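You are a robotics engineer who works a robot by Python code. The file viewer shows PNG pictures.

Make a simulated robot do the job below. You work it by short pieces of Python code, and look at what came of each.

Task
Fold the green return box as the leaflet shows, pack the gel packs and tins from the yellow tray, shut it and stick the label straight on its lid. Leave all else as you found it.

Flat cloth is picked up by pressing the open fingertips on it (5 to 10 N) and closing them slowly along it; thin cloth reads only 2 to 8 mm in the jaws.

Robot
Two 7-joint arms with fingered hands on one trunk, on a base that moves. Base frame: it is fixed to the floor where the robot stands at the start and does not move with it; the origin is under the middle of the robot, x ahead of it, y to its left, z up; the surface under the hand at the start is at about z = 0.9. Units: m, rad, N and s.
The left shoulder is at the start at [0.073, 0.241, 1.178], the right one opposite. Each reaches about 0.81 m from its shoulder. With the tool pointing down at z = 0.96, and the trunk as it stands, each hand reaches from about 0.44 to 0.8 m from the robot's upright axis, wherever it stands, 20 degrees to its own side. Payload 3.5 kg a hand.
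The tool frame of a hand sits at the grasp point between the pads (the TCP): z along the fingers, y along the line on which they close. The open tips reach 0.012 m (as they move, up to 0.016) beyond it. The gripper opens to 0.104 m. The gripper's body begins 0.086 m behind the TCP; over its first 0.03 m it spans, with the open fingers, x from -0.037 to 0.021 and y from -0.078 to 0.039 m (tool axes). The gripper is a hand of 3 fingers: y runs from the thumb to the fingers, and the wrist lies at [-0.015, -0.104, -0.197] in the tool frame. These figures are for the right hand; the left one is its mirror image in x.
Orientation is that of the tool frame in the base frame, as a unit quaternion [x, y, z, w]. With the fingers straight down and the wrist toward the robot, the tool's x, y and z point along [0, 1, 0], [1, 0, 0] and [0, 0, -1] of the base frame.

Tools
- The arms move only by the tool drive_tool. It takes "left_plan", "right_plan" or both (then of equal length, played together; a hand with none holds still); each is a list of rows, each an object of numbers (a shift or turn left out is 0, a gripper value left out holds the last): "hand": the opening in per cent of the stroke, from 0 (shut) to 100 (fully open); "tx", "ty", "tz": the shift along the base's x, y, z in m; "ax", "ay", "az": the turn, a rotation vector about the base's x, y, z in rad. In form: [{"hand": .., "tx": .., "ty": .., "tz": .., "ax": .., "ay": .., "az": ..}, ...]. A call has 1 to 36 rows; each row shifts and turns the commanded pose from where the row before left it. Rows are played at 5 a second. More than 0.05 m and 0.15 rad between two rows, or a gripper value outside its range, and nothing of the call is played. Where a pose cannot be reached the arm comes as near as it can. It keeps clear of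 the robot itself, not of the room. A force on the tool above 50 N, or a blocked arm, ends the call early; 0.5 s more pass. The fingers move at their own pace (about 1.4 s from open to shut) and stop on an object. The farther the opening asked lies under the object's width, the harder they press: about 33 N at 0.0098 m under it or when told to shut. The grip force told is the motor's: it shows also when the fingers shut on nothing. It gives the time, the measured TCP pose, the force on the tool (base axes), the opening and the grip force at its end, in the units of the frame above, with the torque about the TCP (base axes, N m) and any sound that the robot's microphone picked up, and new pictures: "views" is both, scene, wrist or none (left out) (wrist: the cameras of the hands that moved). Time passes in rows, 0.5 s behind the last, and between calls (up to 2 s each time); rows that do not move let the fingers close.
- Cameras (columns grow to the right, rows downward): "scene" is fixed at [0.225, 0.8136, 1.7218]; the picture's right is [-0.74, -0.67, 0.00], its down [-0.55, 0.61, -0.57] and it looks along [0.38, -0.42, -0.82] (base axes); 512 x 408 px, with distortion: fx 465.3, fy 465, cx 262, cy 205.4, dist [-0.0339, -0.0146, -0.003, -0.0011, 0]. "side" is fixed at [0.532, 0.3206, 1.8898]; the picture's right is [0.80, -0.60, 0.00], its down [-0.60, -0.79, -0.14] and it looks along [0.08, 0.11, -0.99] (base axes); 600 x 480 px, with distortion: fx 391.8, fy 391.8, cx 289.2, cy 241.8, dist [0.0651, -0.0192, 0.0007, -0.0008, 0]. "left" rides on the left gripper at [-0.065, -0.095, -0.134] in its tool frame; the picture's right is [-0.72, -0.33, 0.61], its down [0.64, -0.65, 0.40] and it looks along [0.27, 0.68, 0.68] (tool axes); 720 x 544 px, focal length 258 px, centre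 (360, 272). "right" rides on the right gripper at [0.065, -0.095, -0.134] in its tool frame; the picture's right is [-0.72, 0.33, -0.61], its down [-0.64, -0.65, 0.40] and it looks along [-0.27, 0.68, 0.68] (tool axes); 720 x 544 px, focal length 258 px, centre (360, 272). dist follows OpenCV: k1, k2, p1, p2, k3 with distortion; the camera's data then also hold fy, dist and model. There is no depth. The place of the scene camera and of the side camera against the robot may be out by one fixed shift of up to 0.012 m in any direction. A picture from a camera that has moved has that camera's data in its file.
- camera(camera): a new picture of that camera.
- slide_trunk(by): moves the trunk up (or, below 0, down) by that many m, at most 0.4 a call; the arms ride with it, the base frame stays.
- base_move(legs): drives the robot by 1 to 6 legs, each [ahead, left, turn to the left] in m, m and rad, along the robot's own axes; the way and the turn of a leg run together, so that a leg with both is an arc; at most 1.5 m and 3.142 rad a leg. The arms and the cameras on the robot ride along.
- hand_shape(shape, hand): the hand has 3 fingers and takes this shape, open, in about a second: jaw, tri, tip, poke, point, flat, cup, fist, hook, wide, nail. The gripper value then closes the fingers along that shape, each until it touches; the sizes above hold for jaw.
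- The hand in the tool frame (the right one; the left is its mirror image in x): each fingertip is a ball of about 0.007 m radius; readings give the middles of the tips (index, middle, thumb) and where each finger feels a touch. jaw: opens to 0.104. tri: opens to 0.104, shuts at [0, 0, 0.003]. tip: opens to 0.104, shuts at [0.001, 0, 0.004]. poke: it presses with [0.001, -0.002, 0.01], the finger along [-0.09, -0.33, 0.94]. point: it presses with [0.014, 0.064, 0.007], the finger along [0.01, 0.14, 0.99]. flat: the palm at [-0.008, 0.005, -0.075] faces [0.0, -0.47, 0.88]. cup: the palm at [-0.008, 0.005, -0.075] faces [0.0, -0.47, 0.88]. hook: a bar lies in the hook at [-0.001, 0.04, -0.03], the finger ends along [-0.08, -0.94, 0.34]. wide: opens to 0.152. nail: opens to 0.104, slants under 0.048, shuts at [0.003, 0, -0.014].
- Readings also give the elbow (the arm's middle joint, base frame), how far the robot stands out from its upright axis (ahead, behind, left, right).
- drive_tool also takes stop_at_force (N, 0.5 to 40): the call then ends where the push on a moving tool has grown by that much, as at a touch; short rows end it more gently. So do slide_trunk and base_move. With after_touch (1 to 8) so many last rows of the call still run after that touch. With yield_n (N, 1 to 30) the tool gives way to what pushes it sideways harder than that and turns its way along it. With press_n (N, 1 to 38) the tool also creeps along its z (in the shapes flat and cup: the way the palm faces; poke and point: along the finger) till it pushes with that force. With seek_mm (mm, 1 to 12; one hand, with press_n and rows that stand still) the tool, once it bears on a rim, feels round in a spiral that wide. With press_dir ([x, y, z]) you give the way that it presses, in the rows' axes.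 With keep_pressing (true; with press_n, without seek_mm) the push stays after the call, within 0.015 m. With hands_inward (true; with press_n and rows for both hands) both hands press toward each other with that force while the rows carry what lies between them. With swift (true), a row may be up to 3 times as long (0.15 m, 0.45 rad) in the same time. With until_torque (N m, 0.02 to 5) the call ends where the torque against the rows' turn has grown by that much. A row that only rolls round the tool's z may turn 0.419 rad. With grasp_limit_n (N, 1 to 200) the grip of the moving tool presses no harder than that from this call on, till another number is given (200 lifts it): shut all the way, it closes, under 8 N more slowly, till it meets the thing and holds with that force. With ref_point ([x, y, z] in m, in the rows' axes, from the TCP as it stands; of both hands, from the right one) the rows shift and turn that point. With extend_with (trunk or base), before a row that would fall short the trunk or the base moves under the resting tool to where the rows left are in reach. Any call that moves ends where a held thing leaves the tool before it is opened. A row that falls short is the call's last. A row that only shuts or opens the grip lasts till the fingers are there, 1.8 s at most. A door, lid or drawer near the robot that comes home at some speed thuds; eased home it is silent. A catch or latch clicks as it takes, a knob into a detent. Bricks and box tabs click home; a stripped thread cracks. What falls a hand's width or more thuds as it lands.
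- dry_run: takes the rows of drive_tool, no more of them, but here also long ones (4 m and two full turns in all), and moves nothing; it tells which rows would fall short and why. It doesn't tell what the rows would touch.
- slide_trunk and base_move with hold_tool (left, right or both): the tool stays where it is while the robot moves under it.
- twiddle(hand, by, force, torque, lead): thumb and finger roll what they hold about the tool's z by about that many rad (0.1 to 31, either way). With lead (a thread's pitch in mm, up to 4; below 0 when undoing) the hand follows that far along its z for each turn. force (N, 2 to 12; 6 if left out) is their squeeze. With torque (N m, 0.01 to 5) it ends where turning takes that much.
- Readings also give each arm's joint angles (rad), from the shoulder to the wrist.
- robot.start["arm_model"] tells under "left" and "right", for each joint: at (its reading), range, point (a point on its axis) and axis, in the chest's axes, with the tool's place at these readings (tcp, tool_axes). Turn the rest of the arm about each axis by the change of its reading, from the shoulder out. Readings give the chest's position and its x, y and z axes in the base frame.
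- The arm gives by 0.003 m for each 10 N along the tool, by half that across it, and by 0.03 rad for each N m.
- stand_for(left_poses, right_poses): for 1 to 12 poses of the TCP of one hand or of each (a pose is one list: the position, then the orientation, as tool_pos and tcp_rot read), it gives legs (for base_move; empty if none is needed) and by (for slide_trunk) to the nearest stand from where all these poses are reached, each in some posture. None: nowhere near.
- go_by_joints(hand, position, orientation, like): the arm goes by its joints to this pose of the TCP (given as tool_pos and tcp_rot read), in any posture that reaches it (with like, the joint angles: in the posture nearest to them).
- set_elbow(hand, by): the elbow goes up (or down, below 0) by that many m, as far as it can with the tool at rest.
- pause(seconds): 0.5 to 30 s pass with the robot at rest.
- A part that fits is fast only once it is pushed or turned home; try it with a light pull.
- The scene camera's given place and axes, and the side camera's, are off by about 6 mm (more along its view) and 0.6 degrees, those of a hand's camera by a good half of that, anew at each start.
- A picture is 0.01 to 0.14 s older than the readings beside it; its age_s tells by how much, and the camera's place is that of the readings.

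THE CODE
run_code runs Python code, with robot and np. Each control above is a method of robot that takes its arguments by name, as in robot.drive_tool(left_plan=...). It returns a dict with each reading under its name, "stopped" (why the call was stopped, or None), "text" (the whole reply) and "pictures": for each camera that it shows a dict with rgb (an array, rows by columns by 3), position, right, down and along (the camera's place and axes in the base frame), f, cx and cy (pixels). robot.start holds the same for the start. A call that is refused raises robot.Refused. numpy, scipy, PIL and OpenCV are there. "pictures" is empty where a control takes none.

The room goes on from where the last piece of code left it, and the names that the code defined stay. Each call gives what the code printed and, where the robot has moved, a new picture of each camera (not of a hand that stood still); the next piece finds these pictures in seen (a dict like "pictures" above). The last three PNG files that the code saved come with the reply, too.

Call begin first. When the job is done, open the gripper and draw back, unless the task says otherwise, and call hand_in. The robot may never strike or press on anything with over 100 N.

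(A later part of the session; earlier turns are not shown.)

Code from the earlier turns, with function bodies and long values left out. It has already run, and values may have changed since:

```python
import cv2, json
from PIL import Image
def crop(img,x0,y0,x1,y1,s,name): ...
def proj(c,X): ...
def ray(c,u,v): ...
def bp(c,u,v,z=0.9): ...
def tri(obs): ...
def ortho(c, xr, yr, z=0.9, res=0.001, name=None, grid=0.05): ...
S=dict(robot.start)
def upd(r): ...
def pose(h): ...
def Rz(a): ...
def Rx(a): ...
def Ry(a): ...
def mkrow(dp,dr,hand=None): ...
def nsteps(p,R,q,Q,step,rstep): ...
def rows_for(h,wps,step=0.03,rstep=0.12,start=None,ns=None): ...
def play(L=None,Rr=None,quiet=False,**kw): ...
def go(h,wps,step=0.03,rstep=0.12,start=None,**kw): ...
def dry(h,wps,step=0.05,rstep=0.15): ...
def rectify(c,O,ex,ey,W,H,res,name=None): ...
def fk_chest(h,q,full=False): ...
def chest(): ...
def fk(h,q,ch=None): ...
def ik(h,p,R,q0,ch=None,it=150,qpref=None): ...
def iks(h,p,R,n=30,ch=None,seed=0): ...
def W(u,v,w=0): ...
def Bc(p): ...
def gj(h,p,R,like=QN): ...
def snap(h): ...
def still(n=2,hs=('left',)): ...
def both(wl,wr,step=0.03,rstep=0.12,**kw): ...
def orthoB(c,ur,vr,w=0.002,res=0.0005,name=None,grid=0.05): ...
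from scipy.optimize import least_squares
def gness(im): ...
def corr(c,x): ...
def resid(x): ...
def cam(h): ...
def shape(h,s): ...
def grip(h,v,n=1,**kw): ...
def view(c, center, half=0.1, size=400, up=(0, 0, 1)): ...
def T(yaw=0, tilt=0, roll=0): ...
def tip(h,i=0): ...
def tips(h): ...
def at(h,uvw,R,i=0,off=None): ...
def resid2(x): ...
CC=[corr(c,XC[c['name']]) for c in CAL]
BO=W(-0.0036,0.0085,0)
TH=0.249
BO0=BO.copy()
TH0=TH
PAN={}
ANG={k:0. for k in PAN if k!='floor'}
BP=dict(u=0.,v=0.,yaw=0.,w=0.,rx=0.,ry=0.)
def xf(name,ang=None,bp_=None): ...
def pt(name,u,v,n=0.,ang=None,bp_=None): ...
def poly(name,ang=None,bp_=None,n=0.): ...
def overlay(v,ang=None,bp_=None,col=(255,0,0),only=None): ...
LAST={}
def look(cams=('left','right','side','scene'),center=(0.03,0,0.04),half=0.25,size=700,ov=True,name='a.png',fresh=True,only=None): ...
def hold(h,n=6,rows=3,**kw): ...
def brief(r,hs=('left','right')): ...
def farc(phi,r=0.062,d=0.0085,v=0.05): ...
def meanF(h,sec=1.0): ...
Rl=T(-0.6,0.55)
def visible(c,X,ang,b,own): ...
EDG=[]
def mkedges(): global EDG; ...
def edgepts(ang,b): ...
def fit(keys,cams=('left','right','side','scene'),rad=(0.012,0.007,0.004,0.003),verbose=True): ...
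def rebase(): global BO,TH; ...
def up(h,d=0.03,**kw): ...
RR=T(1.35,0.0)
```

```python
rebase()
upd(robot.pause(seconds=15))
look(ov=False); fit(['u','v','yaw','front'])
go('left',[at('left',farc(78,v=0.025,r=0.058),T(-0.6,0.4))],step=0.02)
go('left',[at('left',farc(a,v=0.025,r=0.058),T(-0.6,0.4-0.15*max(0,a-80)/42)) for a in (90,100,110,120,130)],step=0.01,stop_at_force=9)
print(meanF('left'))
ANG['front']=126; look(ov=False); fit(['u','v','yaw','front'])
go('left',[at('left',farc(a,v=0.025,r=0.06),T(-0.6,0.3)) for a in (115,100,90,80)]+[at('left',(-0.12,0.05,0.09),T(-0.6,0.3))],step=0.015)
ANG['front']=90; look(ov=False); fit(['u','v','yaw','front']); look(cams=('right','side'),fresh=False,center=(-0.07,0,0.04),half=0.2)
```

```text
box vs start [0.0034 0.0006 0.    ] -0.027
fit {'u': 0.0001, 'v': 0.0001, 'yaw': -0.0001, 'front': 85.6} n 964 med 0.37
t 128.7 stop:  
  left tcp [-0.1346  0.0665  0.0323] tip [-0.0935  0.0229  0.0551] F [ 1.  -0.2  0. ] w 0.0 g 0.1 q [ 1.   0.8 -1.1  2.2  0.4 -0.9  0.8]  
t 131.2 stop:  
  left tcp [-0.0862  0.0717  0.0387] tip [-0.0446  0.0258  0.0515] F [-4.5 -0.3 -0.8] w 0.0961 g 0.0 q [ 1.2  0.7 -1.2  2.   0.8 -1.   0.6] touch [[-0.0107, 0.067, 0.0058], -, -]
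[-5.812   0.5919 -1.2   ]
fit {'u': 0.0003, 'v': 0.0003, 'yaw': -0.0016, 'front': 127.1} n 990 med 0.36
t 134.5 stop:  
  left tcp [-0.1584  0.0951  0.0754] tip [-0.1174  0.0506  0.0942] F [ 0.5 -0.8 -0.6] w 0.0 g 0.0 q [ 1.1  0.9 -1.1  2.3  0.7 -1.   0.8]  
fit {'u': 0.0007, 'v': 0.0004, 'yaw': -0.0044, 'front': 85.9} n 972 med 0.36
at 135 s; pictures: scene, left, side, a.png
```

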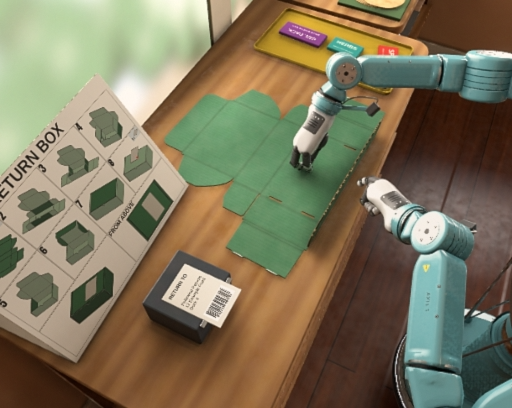

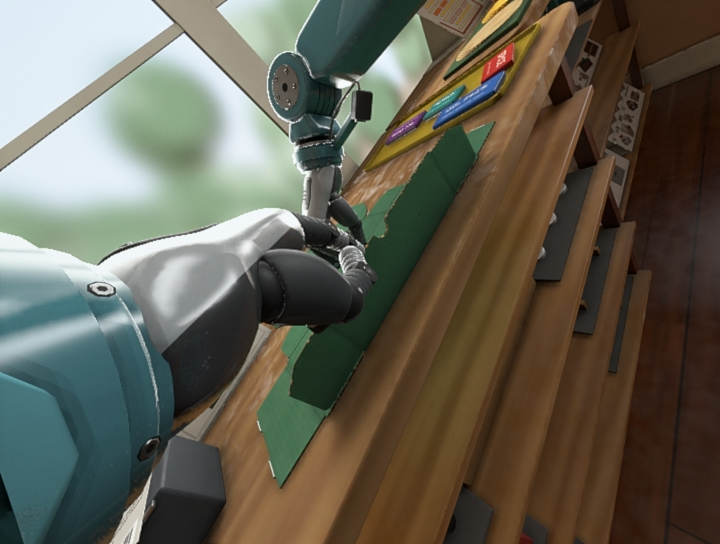

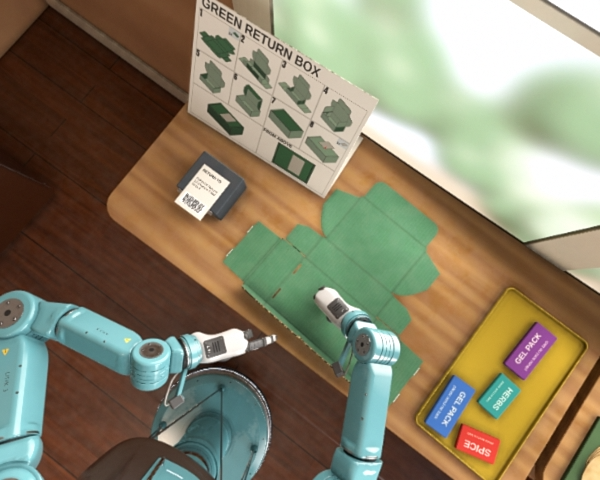

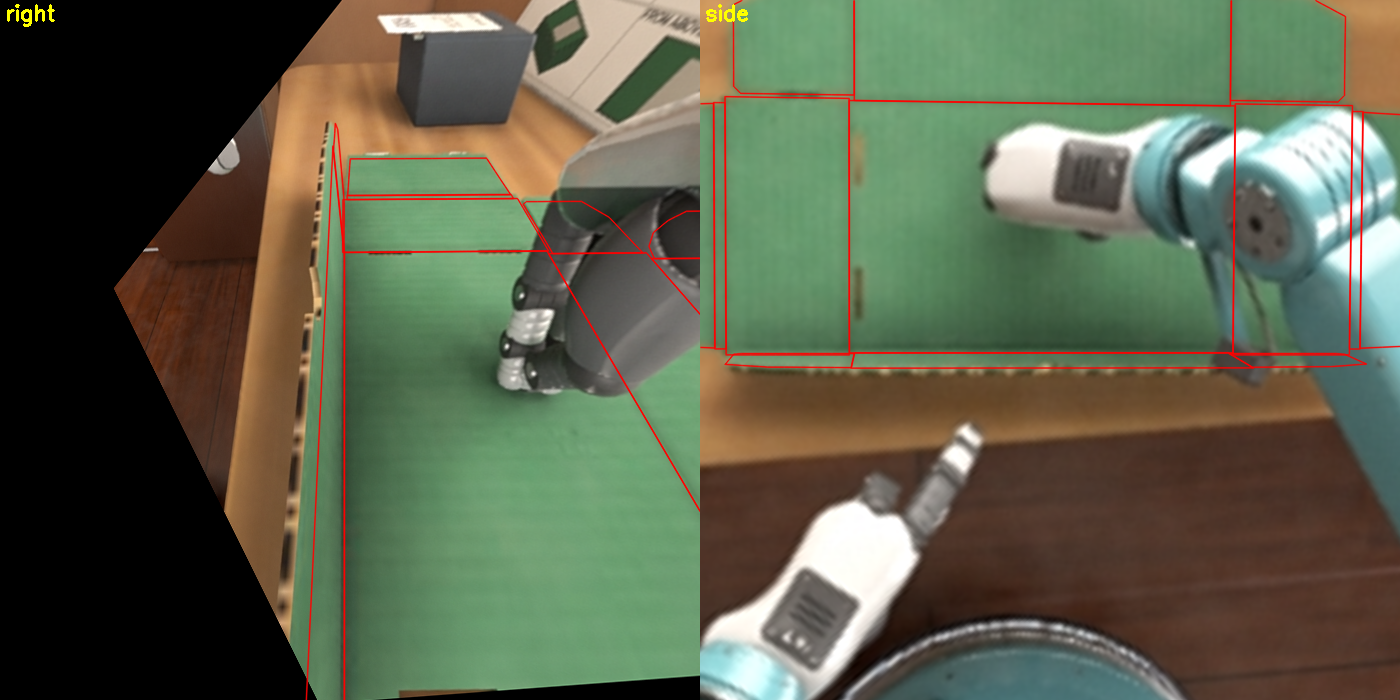

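```python
rebase(); ANG['front']=84
up('right',0.10,quiet=True)
both([(W(-0.13,0.20,0.16),T(-0.3,0))],[(W(-0.04,-0.24,0.16),T(0.8,0.2))])
shape('left','jaw'); shape('right','point')
r=upd(robot.base_move(legs=[[0.14,0,0]])); brief(r); print(S['robot x, y, heading'],S['stands out'])
RL=T(0,0)
go('left',[(W(-0.082,0.035,0.14),RL,45)])
RR=T(1.25,0.6)
dry('right',[at('right',(0.16,-0.22,0.05),RR),at('right',(0.19,-0.125,0.009),RR),at('right',(0.085,-0.125,0.12),RR),at('right',(0.02,-0.125,0.10),RR)])
look(ov=False); fit(['u','v','yaw','front']); look(cams=('left','side'),fresh=False)
```

```text
box vs start [0.0041 0.001  0.    ] -0.032
t 138.7 stop:  
  left tcp [-0.1304  0.2013  0.1607] tip [-0.0756  0.1696  0.1611] F [0.1 0.2 0.2] w 0.0 g 0.1 q [ 1.4  1.  -1.   2.1  1.2 -1.5  0.7]  
  right tcp [-0.0401 -0.2412  0.159 ] tip [-0.0439 -0.2365  0.1558] F [-0.2  0.5  0.6] w 0.0002 g 32.6 q [ 1.5  1.  -1.1  1.7  1.6 -1.  -0.1]  
t 142.9 stop:  
  left tcp [0.0102 0.206  0.16  ] tip [0.064  0.1832 0.157 ] F [ 0.3  0.4 -0.3] w 0.1018 g 0.0 q [ 1.4  1.  -1.   2.1  1.2 -1.5  0.7]  
  right tcp [ 0.1008 -0.2371  0.1575] tip [ 0.1343 -0.183   0.1697] F [-0.2  0.1 -0.1] w 0.0002 g 0.1 q [ 1.5  1.  -1.1  1.7  1.6 -1.  -0.1]  
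[0.1193, 0.113, 0.254] [0.619, 0.24, 0.55, 0.554]
t 144.8 stop:  
  left tcp [-0.0809  0.0332  0.1405] tip [-0.0515  0.0272  0.1367] F [ 0.3 -0.4  0. ] w 0.0459 g 0.2 q [ 1.8  0.4 -1.4  2.3  1.1 -1.8  1.7]  
every row is in reach
right fingertips at the last pose, as now bent (base frame): [[0.624, 0.123, 1.0], [0.638, 0.032, 1.007], [0.617, 0.082, 1.004]]
fit {'u': 0.0009, 'v': 0.0005, 'yaw': -0.0005, 'front': 83.2} n 1107 med 0.38
at 145 s; pictures: scene, right, left, side, a.png
```

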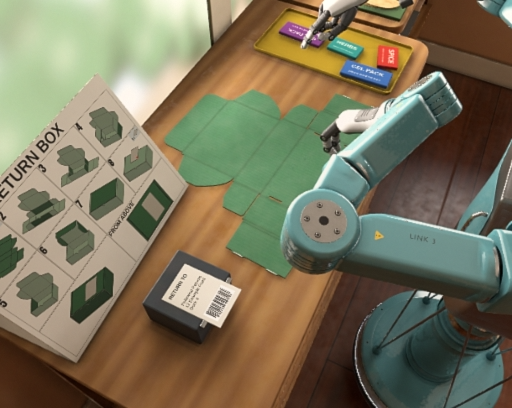

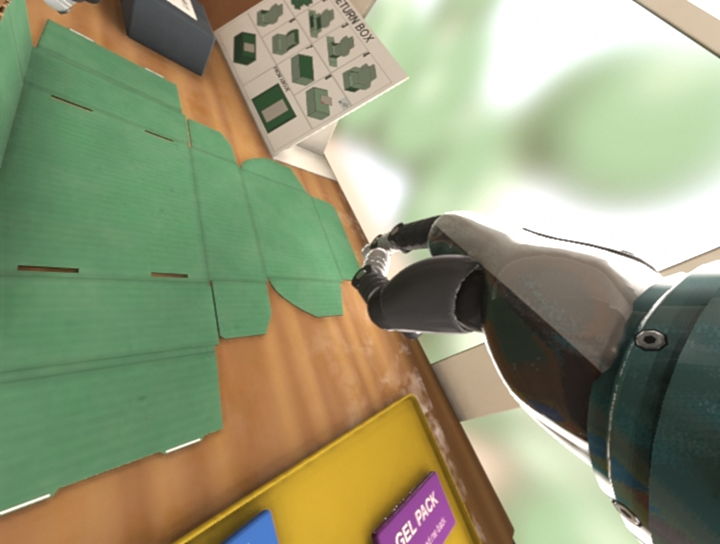

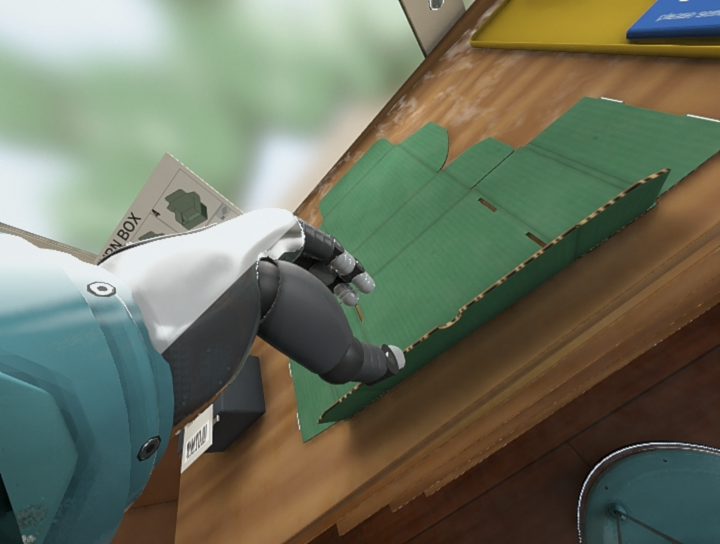

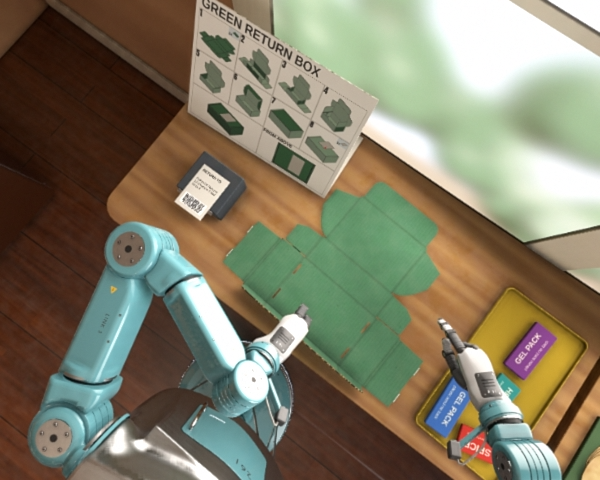

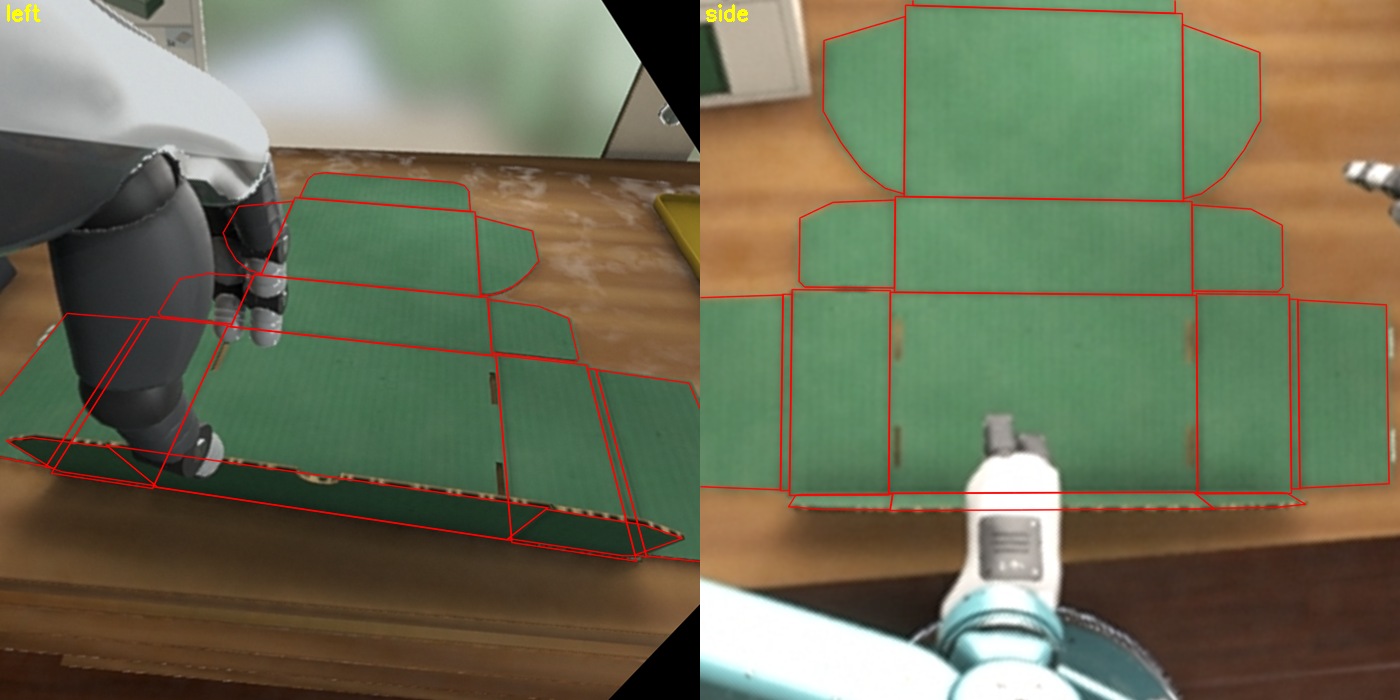

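```python
rebase()
shape('right','flat'); still(2,('right',)); print(S['right_fingertips'])
RR=T(1.45,0.2)
go('right',[at('right',(0.215,-0.21,0.08),RR,1),at('right',(0.215,-0.205,0.03),RR,1)])
RL=T(0,-0.1)
go('left',[(W(-0.083,0.0,0.10),RL),(W(-0.080,0.0,0.045),RL)],step=0.015,stop_at_force=4)
r=grip('left',0,3,grasp_limit_n=12); brief(r,['left'])
go('left',[(W(-0.080,-0.006,0.13),T(0,0.0))],step=0.01)
look(ov=False,center=(0.1,-0.05,0.03))
```

```text
box vs start [0.0051 0.0015 0.    ] -0.032
[[0.0117, 0.0957, -0.0247], [-0.0112, 0.1055, -0.0193], [0.0423, 0.0562, -0.0467]]
t 148.5 stop:  ['right hand out of reach, approached as far as the arm can: row 5 (row 5: the arm is stretched; short by 0.004 m and 0.017 rad)']
  right tcp [ 0.1752 -0.2936  0.0615] tip [ 0.1854 -0.2045  0.1047] F [ 0.4 -0.2 -0.3] w 0.0 g 0.0 q [ 1.6  0.4 -1.   0.2  1.8 -1.5 -1.6]  
t 153.4 stop:  
  left tcp [-0.0825  0.0022  0.0455] tip [-0.0536 -0.0038  0.0391] F [-0.2 -0.4  0.1] w 0.0464 g 0.1 q [ 1.7  0.3 -1.6  2.2  0.9 -1.7  1.8]  
t 155.9 stop:  
  left tcp [-0.0825  0.0021  0.0455] tip [-0.0777 -0.0033  0.0426] F [-0.3  0.7  0.6] w 0.0005 g 12.2 q [ 1.7  0.3 -1.6  2.2  0.9 -1.7  1.8] touch [[-0.0056, 0.0009, 0.0036], [0.0109, 0.0005, 0.0047], [0.0003, -0.0035, 0.0024]]
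t 158.1 stop:  
  left tcp [-0.0786 -0.0065  0.1297] tip [-0.0733 -0.013   0.1258] F [-0.2 -0.1 -0.2] w 0.0002 g 11.5 q [ 1.9  0.3 -1.5  2.2  1.1 -1.7  1.8] touch [[-0.0056, 0.0011, 0.0029], [0.0104, -0.0001, 0.004], [-0.0001, -0.0016, 0.0026]]
at 158 s; pictures: scene, right, left, side, a.png
```

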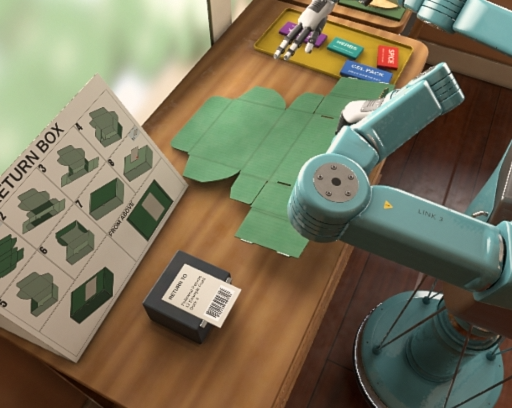

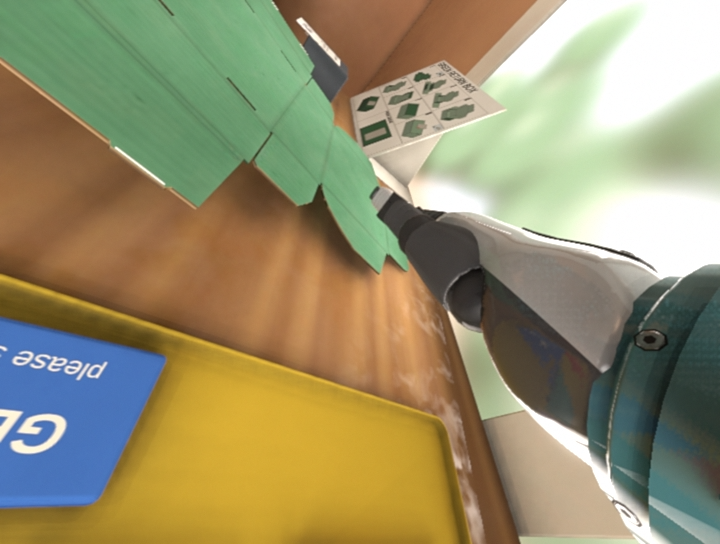

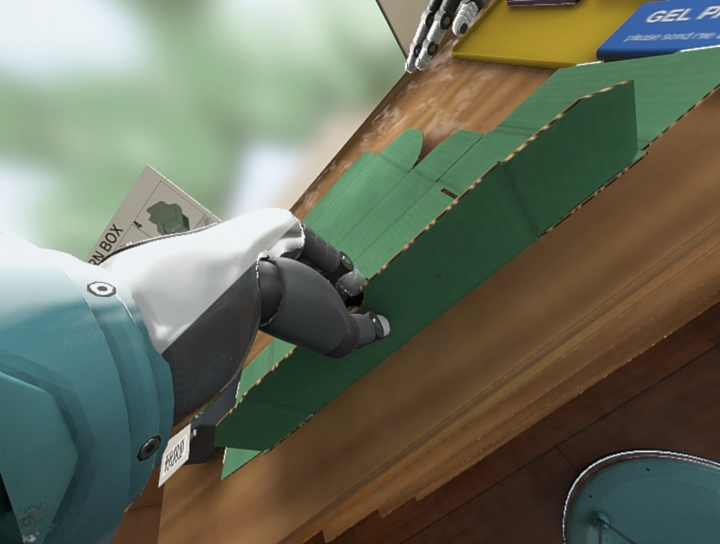

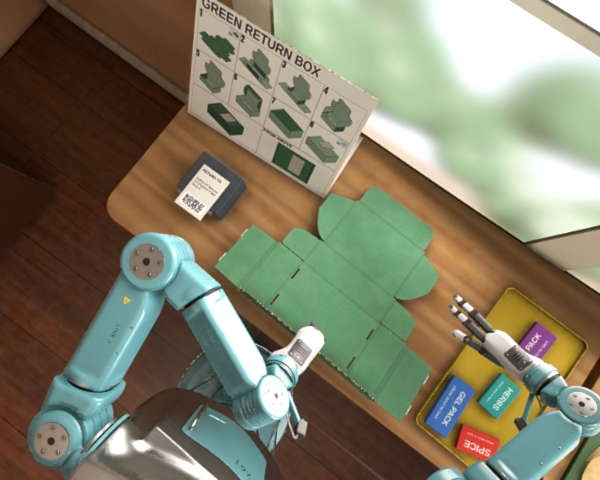

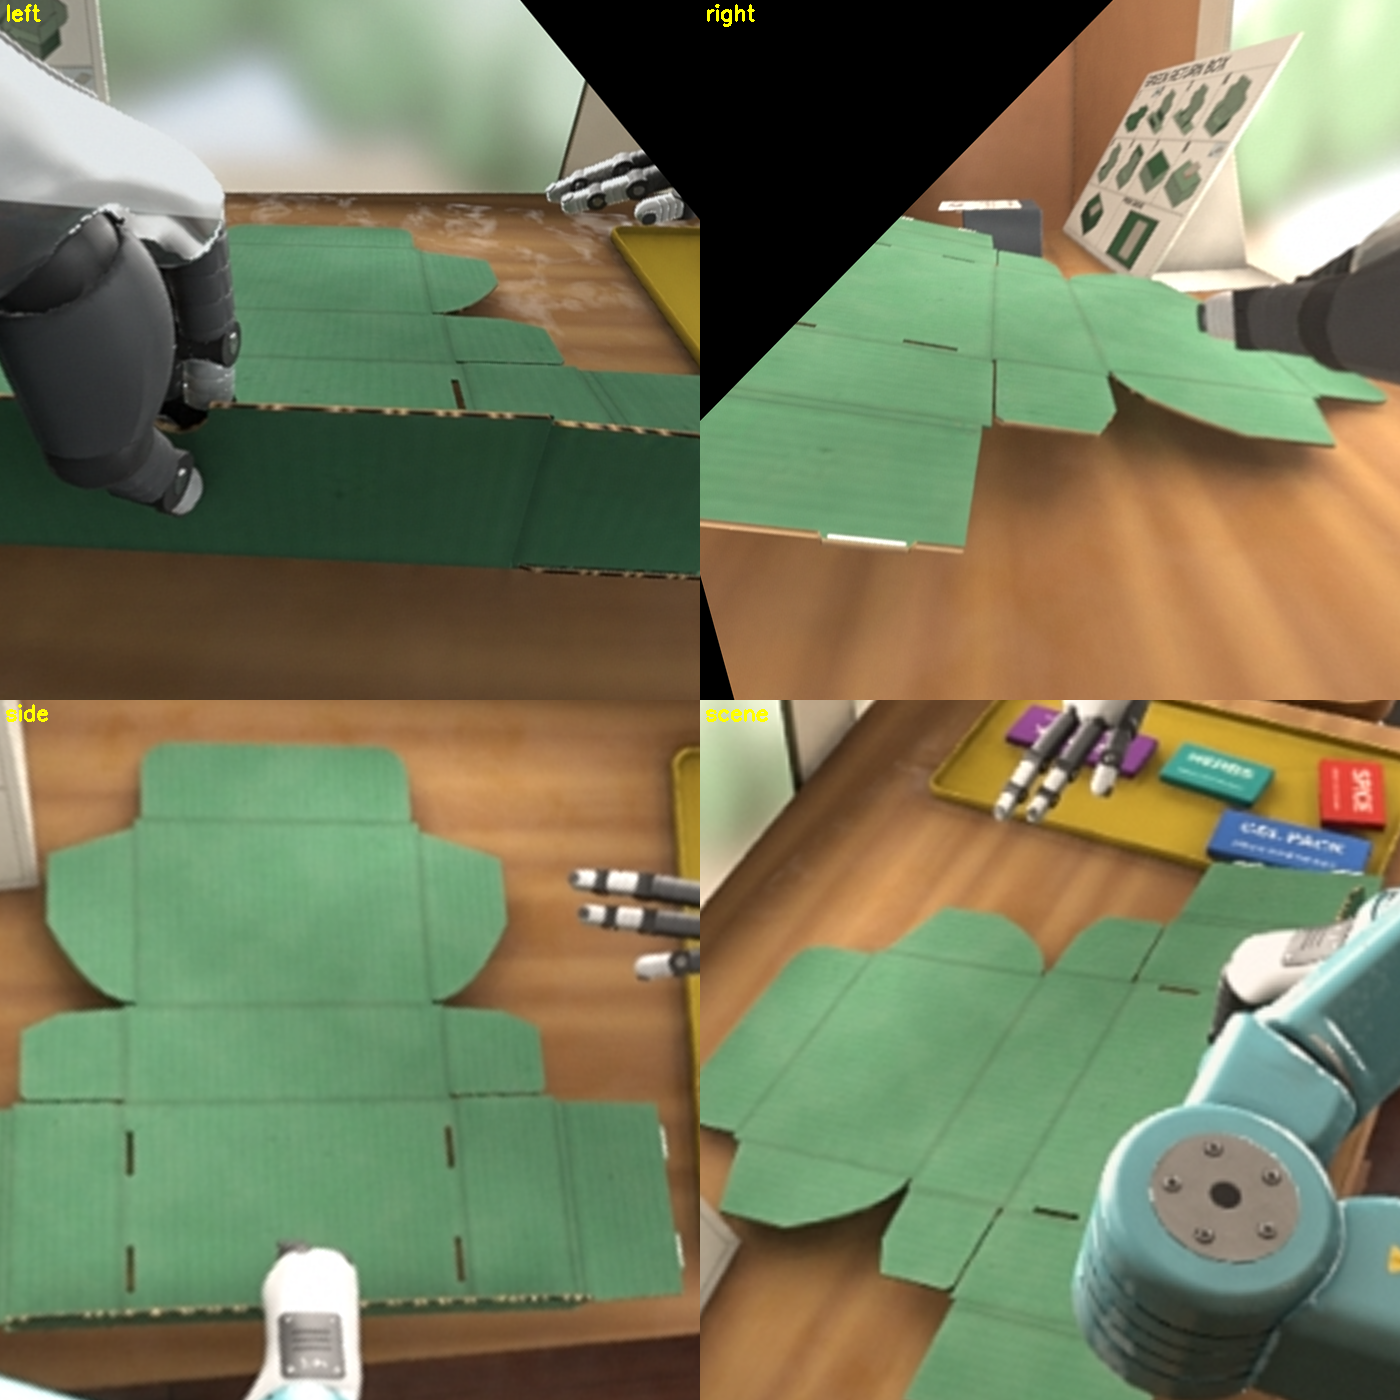

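```python
BP.update(u=-0.008,v=-0.004,w=0.07,yaw=0.05,ry=0.22); ANG.update(back=2,lid=2,front=80)
fit(['u','v','w','yaw','ry','rx','back','lid','front'],rad=(0.025,0.015,0.01,0.007,0.004,0.003)); look(fresh=False,center=(0.1,-0.05,0.03))
print([Bc(p) for p in poly('wingR')]); print([Bc(p) for p in poly('ebR')]); print([Bc(p) for p in poly('wingL')])
print(Bc(fk('right',S['right_joint angles'])[2][1]))
for yaw in (1.0,1.2):
    RR=T(yaw,0.2)
    dry('right',[at('right',(0.19,-0.205,0.03),RR,1),at('right',(0.20,-0.13,0.01),RR,1)])
```

```text
fit {'u': -0.0121, 'v': -0.0069, 'w': 0.0696, 'yaw': 0.0289, 'ry': 0.208, 'rx': -0.0013, 'back': -1.2, 'lid': 3.0, 'front': 88.5} n 994 med 0.35
[array([ 0.1345, -0.1078,  0.0394]), array([ 0.1388, -0.1217,  0.0387]), array([ 0.1521, -0.1383,  0.0365]), array([ 0.1732, -0.1537,  0.0328]), array([ 0.1962, -0.166 ,  0.0288]), array([ 0.2484, -0.1645,  0.0195]), array([ 0.2663, -0.104 ,  0.0159])]
[array([ 0.0664, -0.1162,  0.0553]), array([ 0.0683, -0.1817,  0.0554]), array([ 0.0723, -0.1856,  0.0545]), array([ 0.1181, -0.1843,  0.0438]), array([ 0.1291, -0.16  ,  0.041 ]), array([ 0.1302, -0.1144,  0.0404])]
[array([0.1284, 0.1021, 0.0391]), array([0.1319, 0.1162, 0.0384]), array([0.1443, 0.1336, 0.0361]), array([0.1645, 0.1502, 0.0324]), array([0.1867, 0.1638, 0.0283]), array([0.2389, 0.1653, 0.019 ]), array([0.2603, 0.1059, 0.0156])]
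[-0.3996 -0.264   0.2811]
every row is in reach
right fingertips at the last pose, as now bent (base frame): [[0.776, 0.157, 0.913], [0.801, 0.159, 0.911], [0.734, 0.126, 0.928]]
every row is in reach
right fingertips at the last pose, as now bent (base frame): [[0.777, 0.152, 0.913], [0.801, 0.159, 0.911], [0.742, 0.113, 0.928]]
at 158 s; pictures: scene, side, a.png
```

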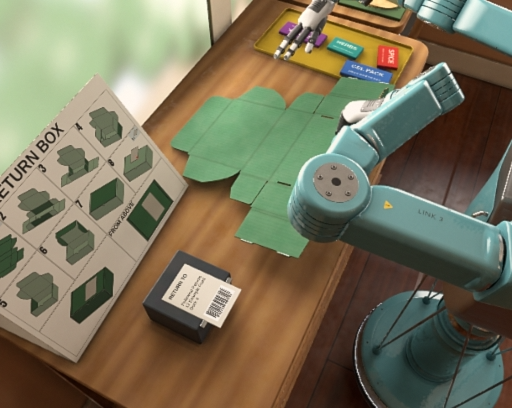

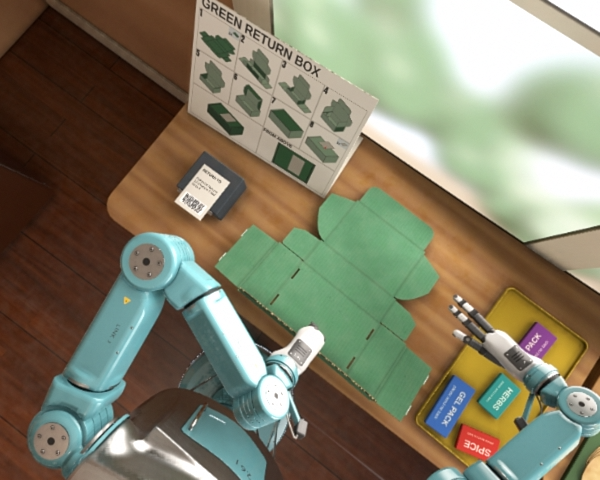

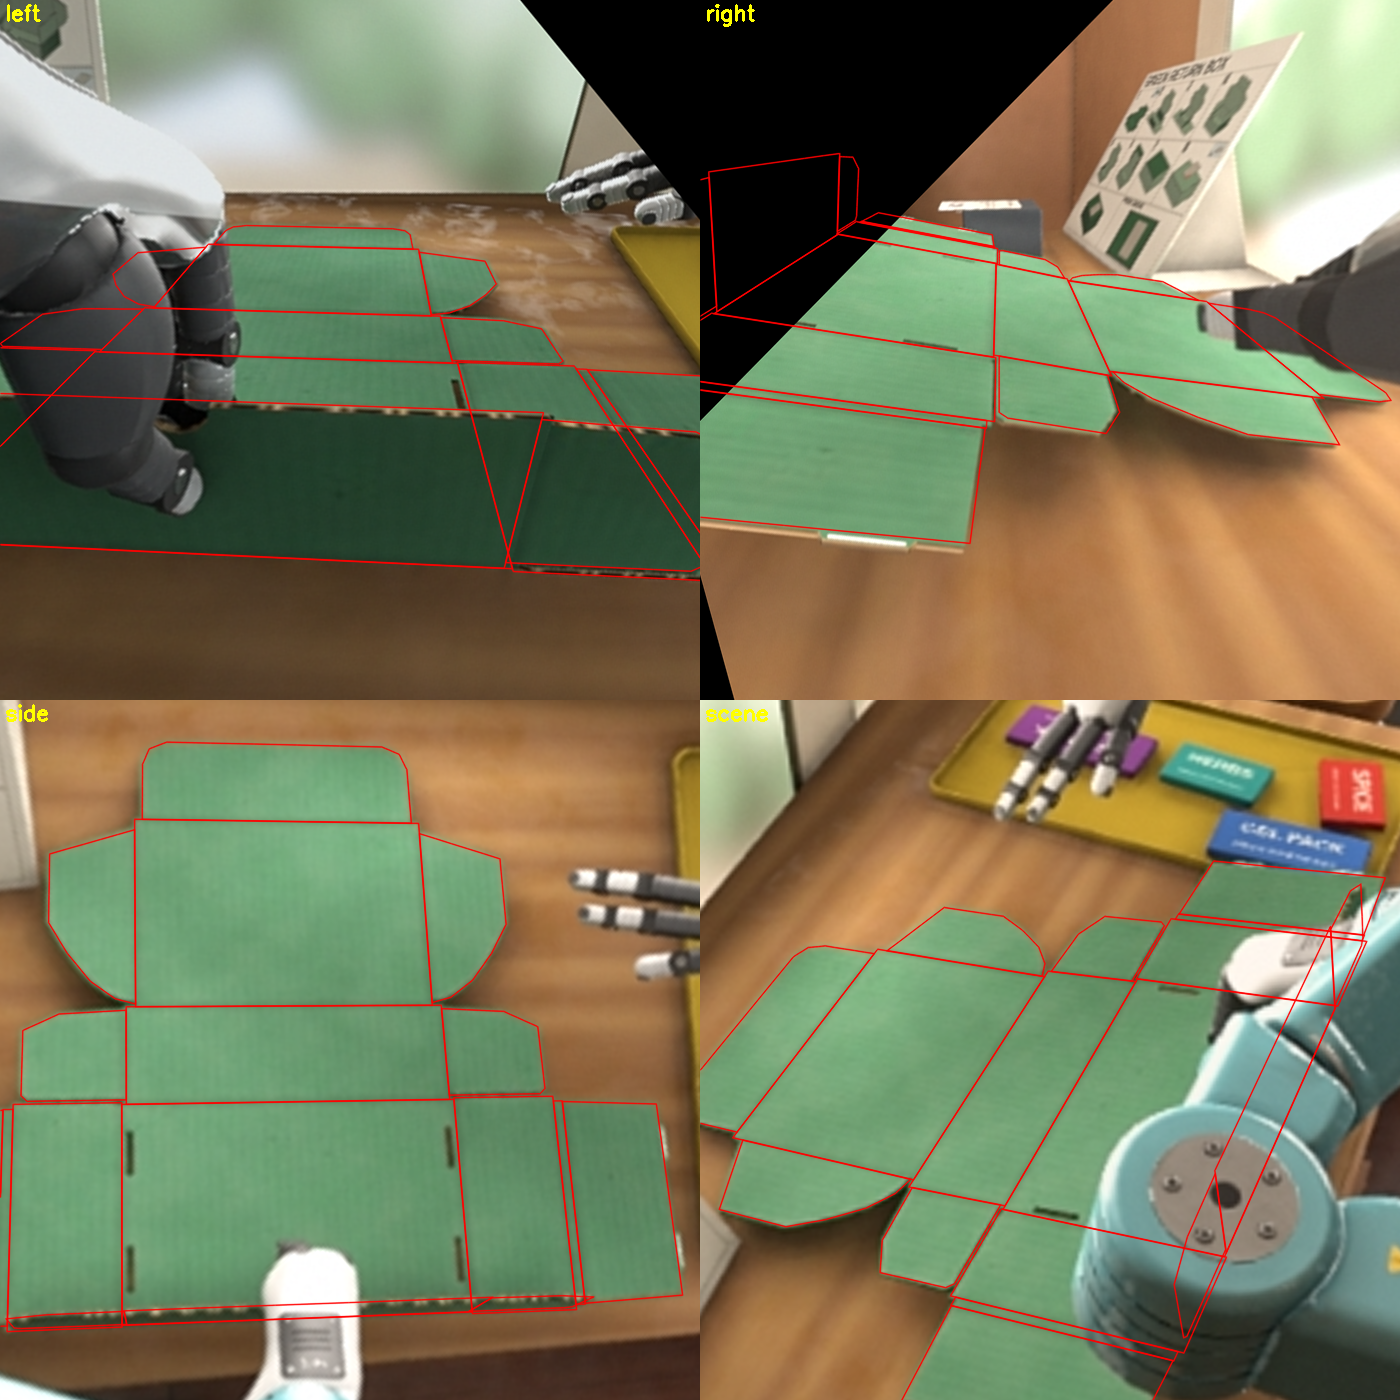

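```python
RR=T(1.2,0.2)
go('left',[(W(-0.080,-0.008,0.145),T(0,0.0))],step=0.01)
go('right',[at('right',(0.195,-0.205,0.05),RR,1),at('right',(0.195,-0.20,0.012),RR,1)],step=0.015)
go('right',[at('right',(0.215,-0.125,0.012),RR,1)],step=0.01,stop_at_force=4)
print(tips('right'))
look(ov=False,center=(0.15,-0.12,0.03),half=0.2,cams=('right','scene'),name='b.png')
go('left',[(W(-0.080,-0.008,0.047),T(0,-0.1))],step=0.01,stop_at_force=4)
look(ov=False,center=(0.1,-0.05,0.03))
```

```text
t 159.0 stop:  
  left tcp [-0.0806 -0.0078  0.1447] tip [-0.0753 -0.0144  0.141 ] F [-0.4  0.8 -0.4] w 0.0002 g 12.4 q [ 1.9  0.3 -1.5  2.2  1.2 -1.7  1.8] touch [[-0.0065, 0.0022, 0.0031], [0.0097, -0.0001, 0.0026], [-0.0008, -0.0022, 0.0032]]
t 160.7 stop:  
  right tcp [ 0.1474 -0.2883 -0.0275] tip [ 0.1682 -0.201   0.0154] F [0.2 0.3 0.5] w 0.0 g 0.1 q [ 1.2  0.6 -0.8  0.8  1.8 -1.2 -1.3]  
t 164.3 stop:  
  right tcp [ 0.1703 -0.2134 -0.0281] tip [ 0.1915 -0.1263  0.0152] F [0.2 0.4 0. ] w 0.0 g 0.1 q [ 1.2  0.5 -0.9  0.8  1.7 -1.1 -1.2]  
[[ 0.1915 -0.1263  0.0152]
 [ 0.2162 -0.1242  0.012 ]
 [ 0.1491 -0.1556  0.029 ]]
t 168.8 stop:  
  left tcp [-0.0799 -0.008   0.0503] tip [-0.0755 -0.0136  0.0478] F [ 0.1 -0.3  1. ] w 0.0006 g 11.5 q [ 1.7  0.3 -1.7  2.1  1.  -1.6  1.8] touch [[-0.0077, 0.0004, 0.0036], [0.0093, -0.002, 0.0034], [0.0004, -0.0036, 0.0025]]
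at 169 s; pictures: scene, right, left, side, b.png, a.png
```

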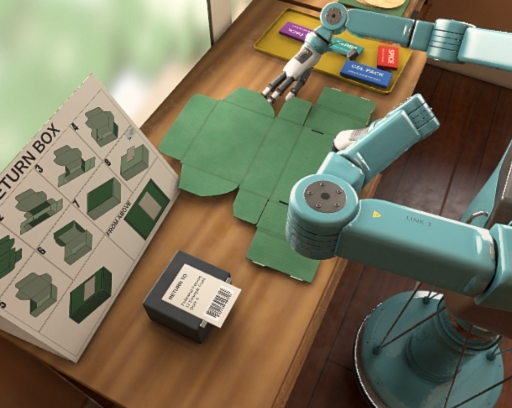

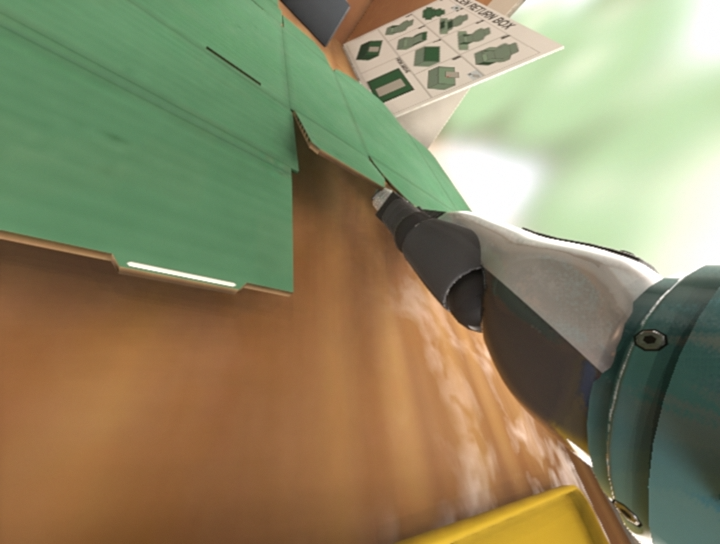

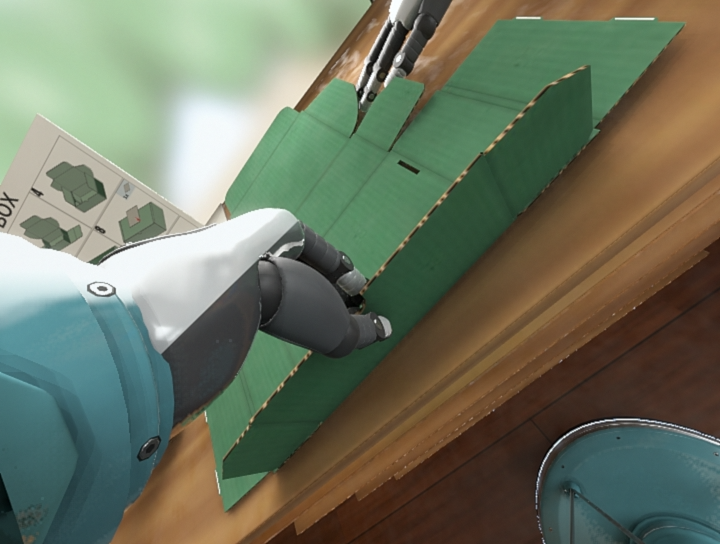

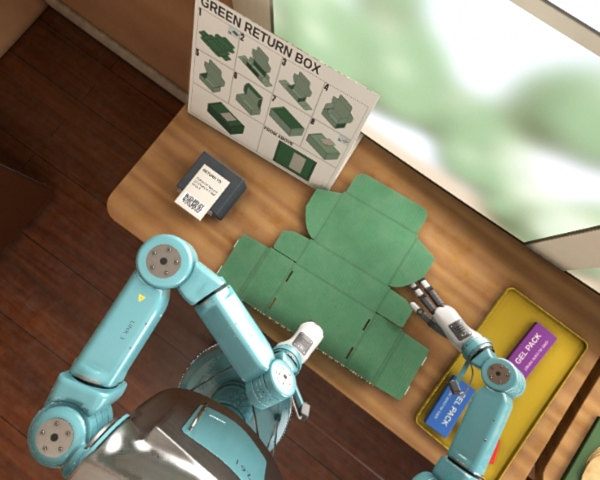

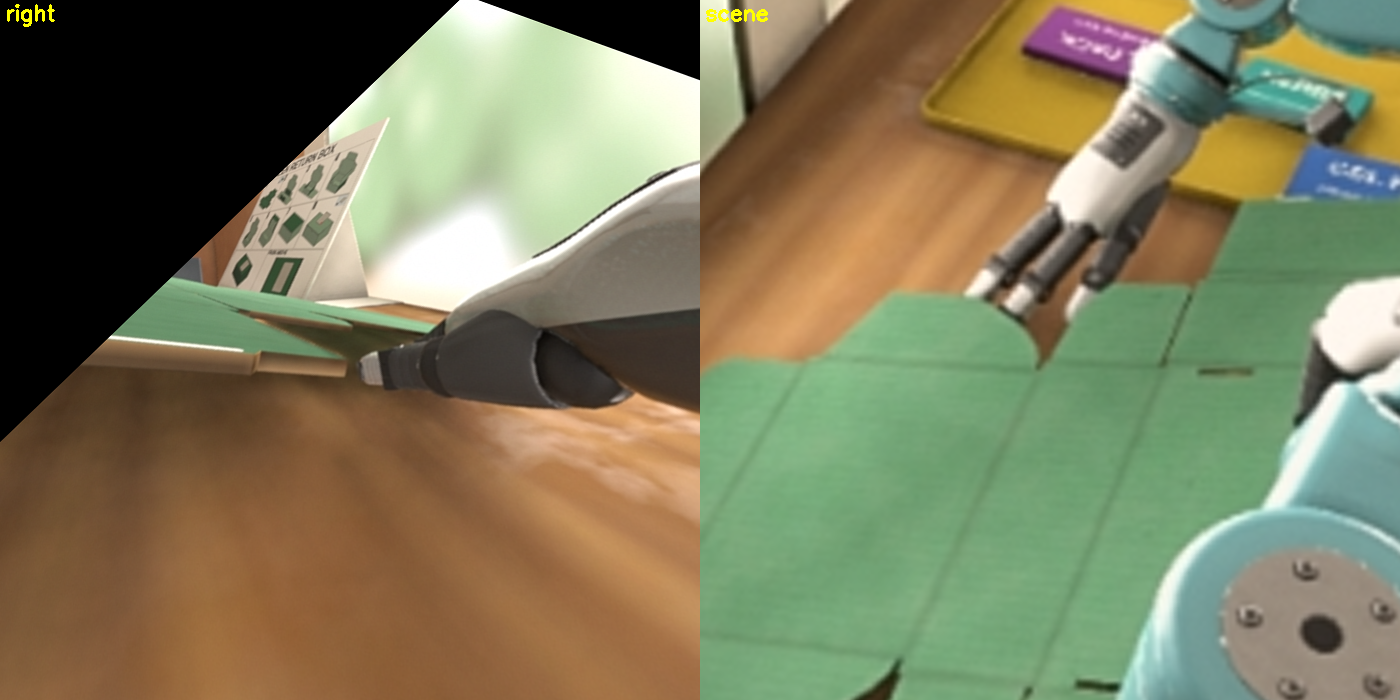

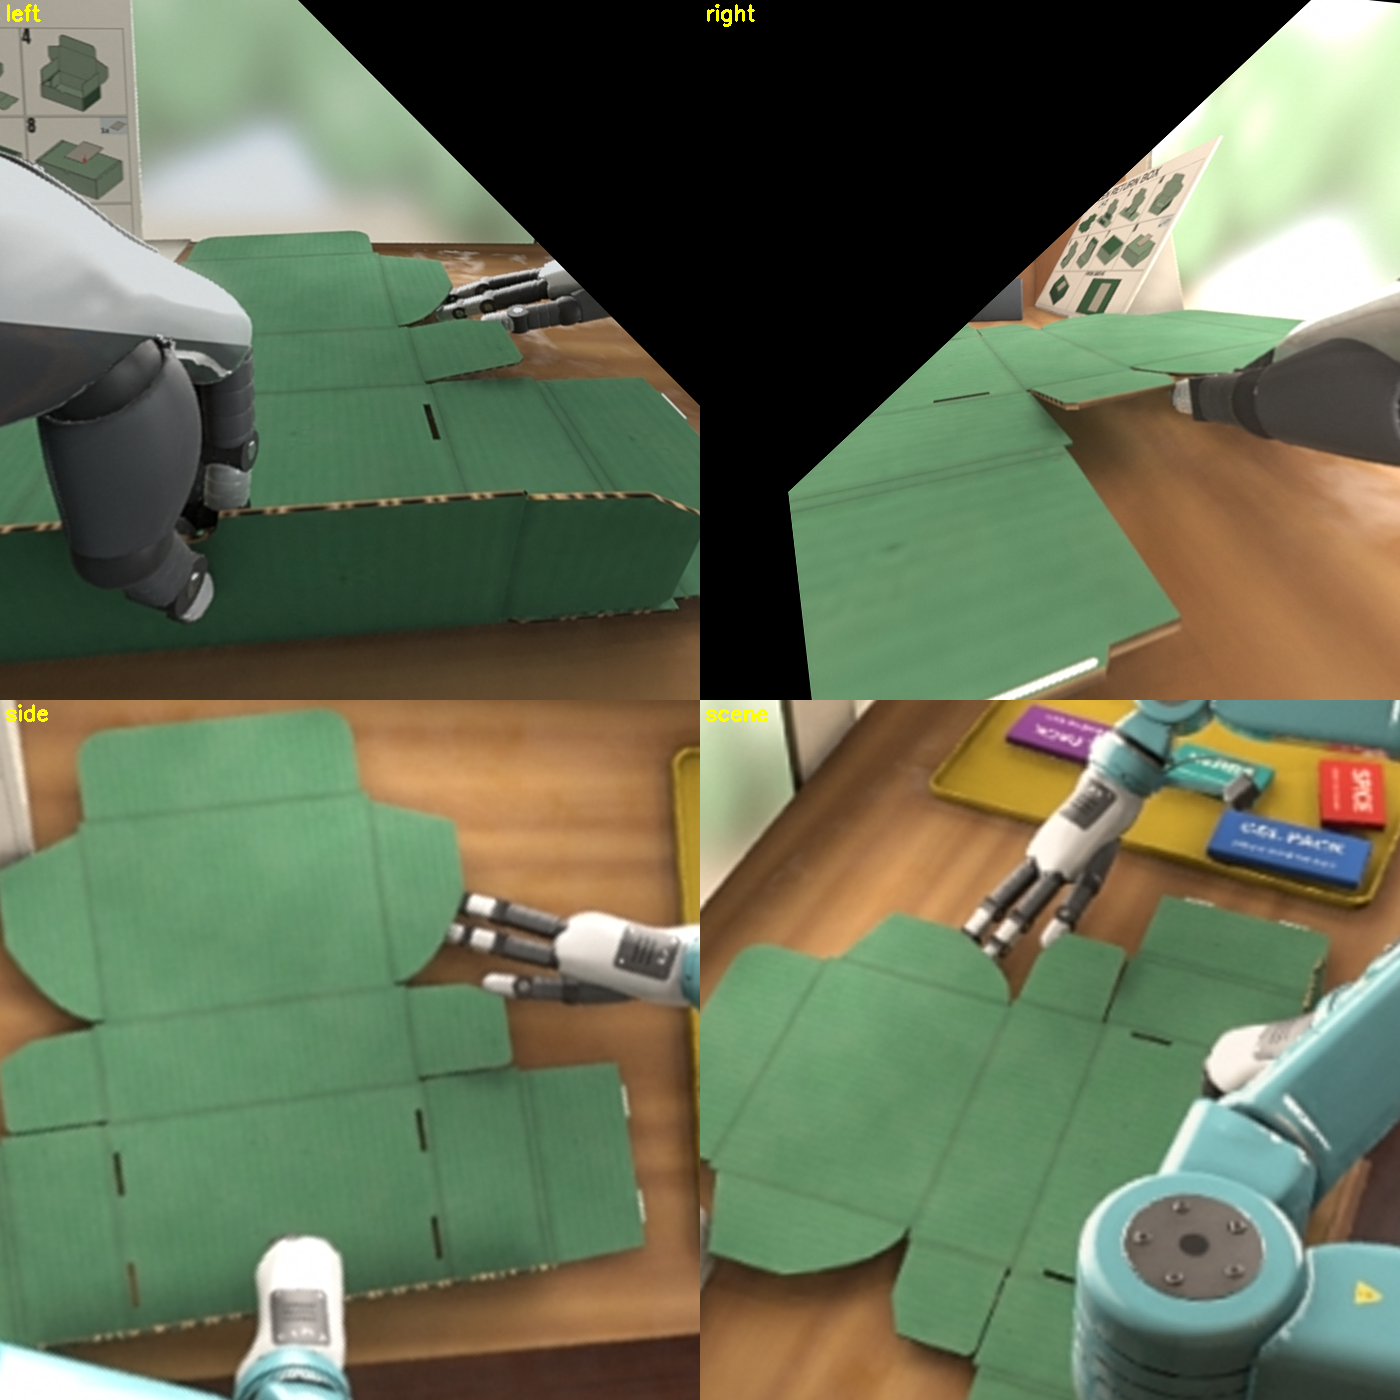

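```python
BP.update(u=0.0,v=0.005,w=0.004,yaw=0.14,ry=-0.02,rx=0); ANG.update(back=12,lid=0,front=84)
fit(['u','v','w','yaw','ry','rx','back','lid','front','wingR'],rad=(0.025,0.015,0.01,0.007,0.004,0.003))
ims=[]
for c in (CC[2],LAST['side'],CC[3],LAST['scene']):
    ims.append(view(c,W(0.23,0.19,0.02),0.1,500,up=Rz(TH).apply([1,0,0]))['rgb'])
Image.fromarray(np.vstack([np.hstack(ims[:2]),np.hstack(ims[2:])])).save('b.png')
look(fresh=False,center=(0.1,-0.0,0.03),half=0.3,cams=('side','scene'))
```

```text
fit {'u': -0.0097, 'v': -0.0031, 'w': 0.0076, 'yaw': 0.1513, 'ry': -0.0819, 'rx': -0.0275, 'back': 0.8, 'lid': -1.0, 'front': 100.1, 'wingR': 0.2} n 1028 med 0.39
at 169 s; pictures: b.png, a.png
```

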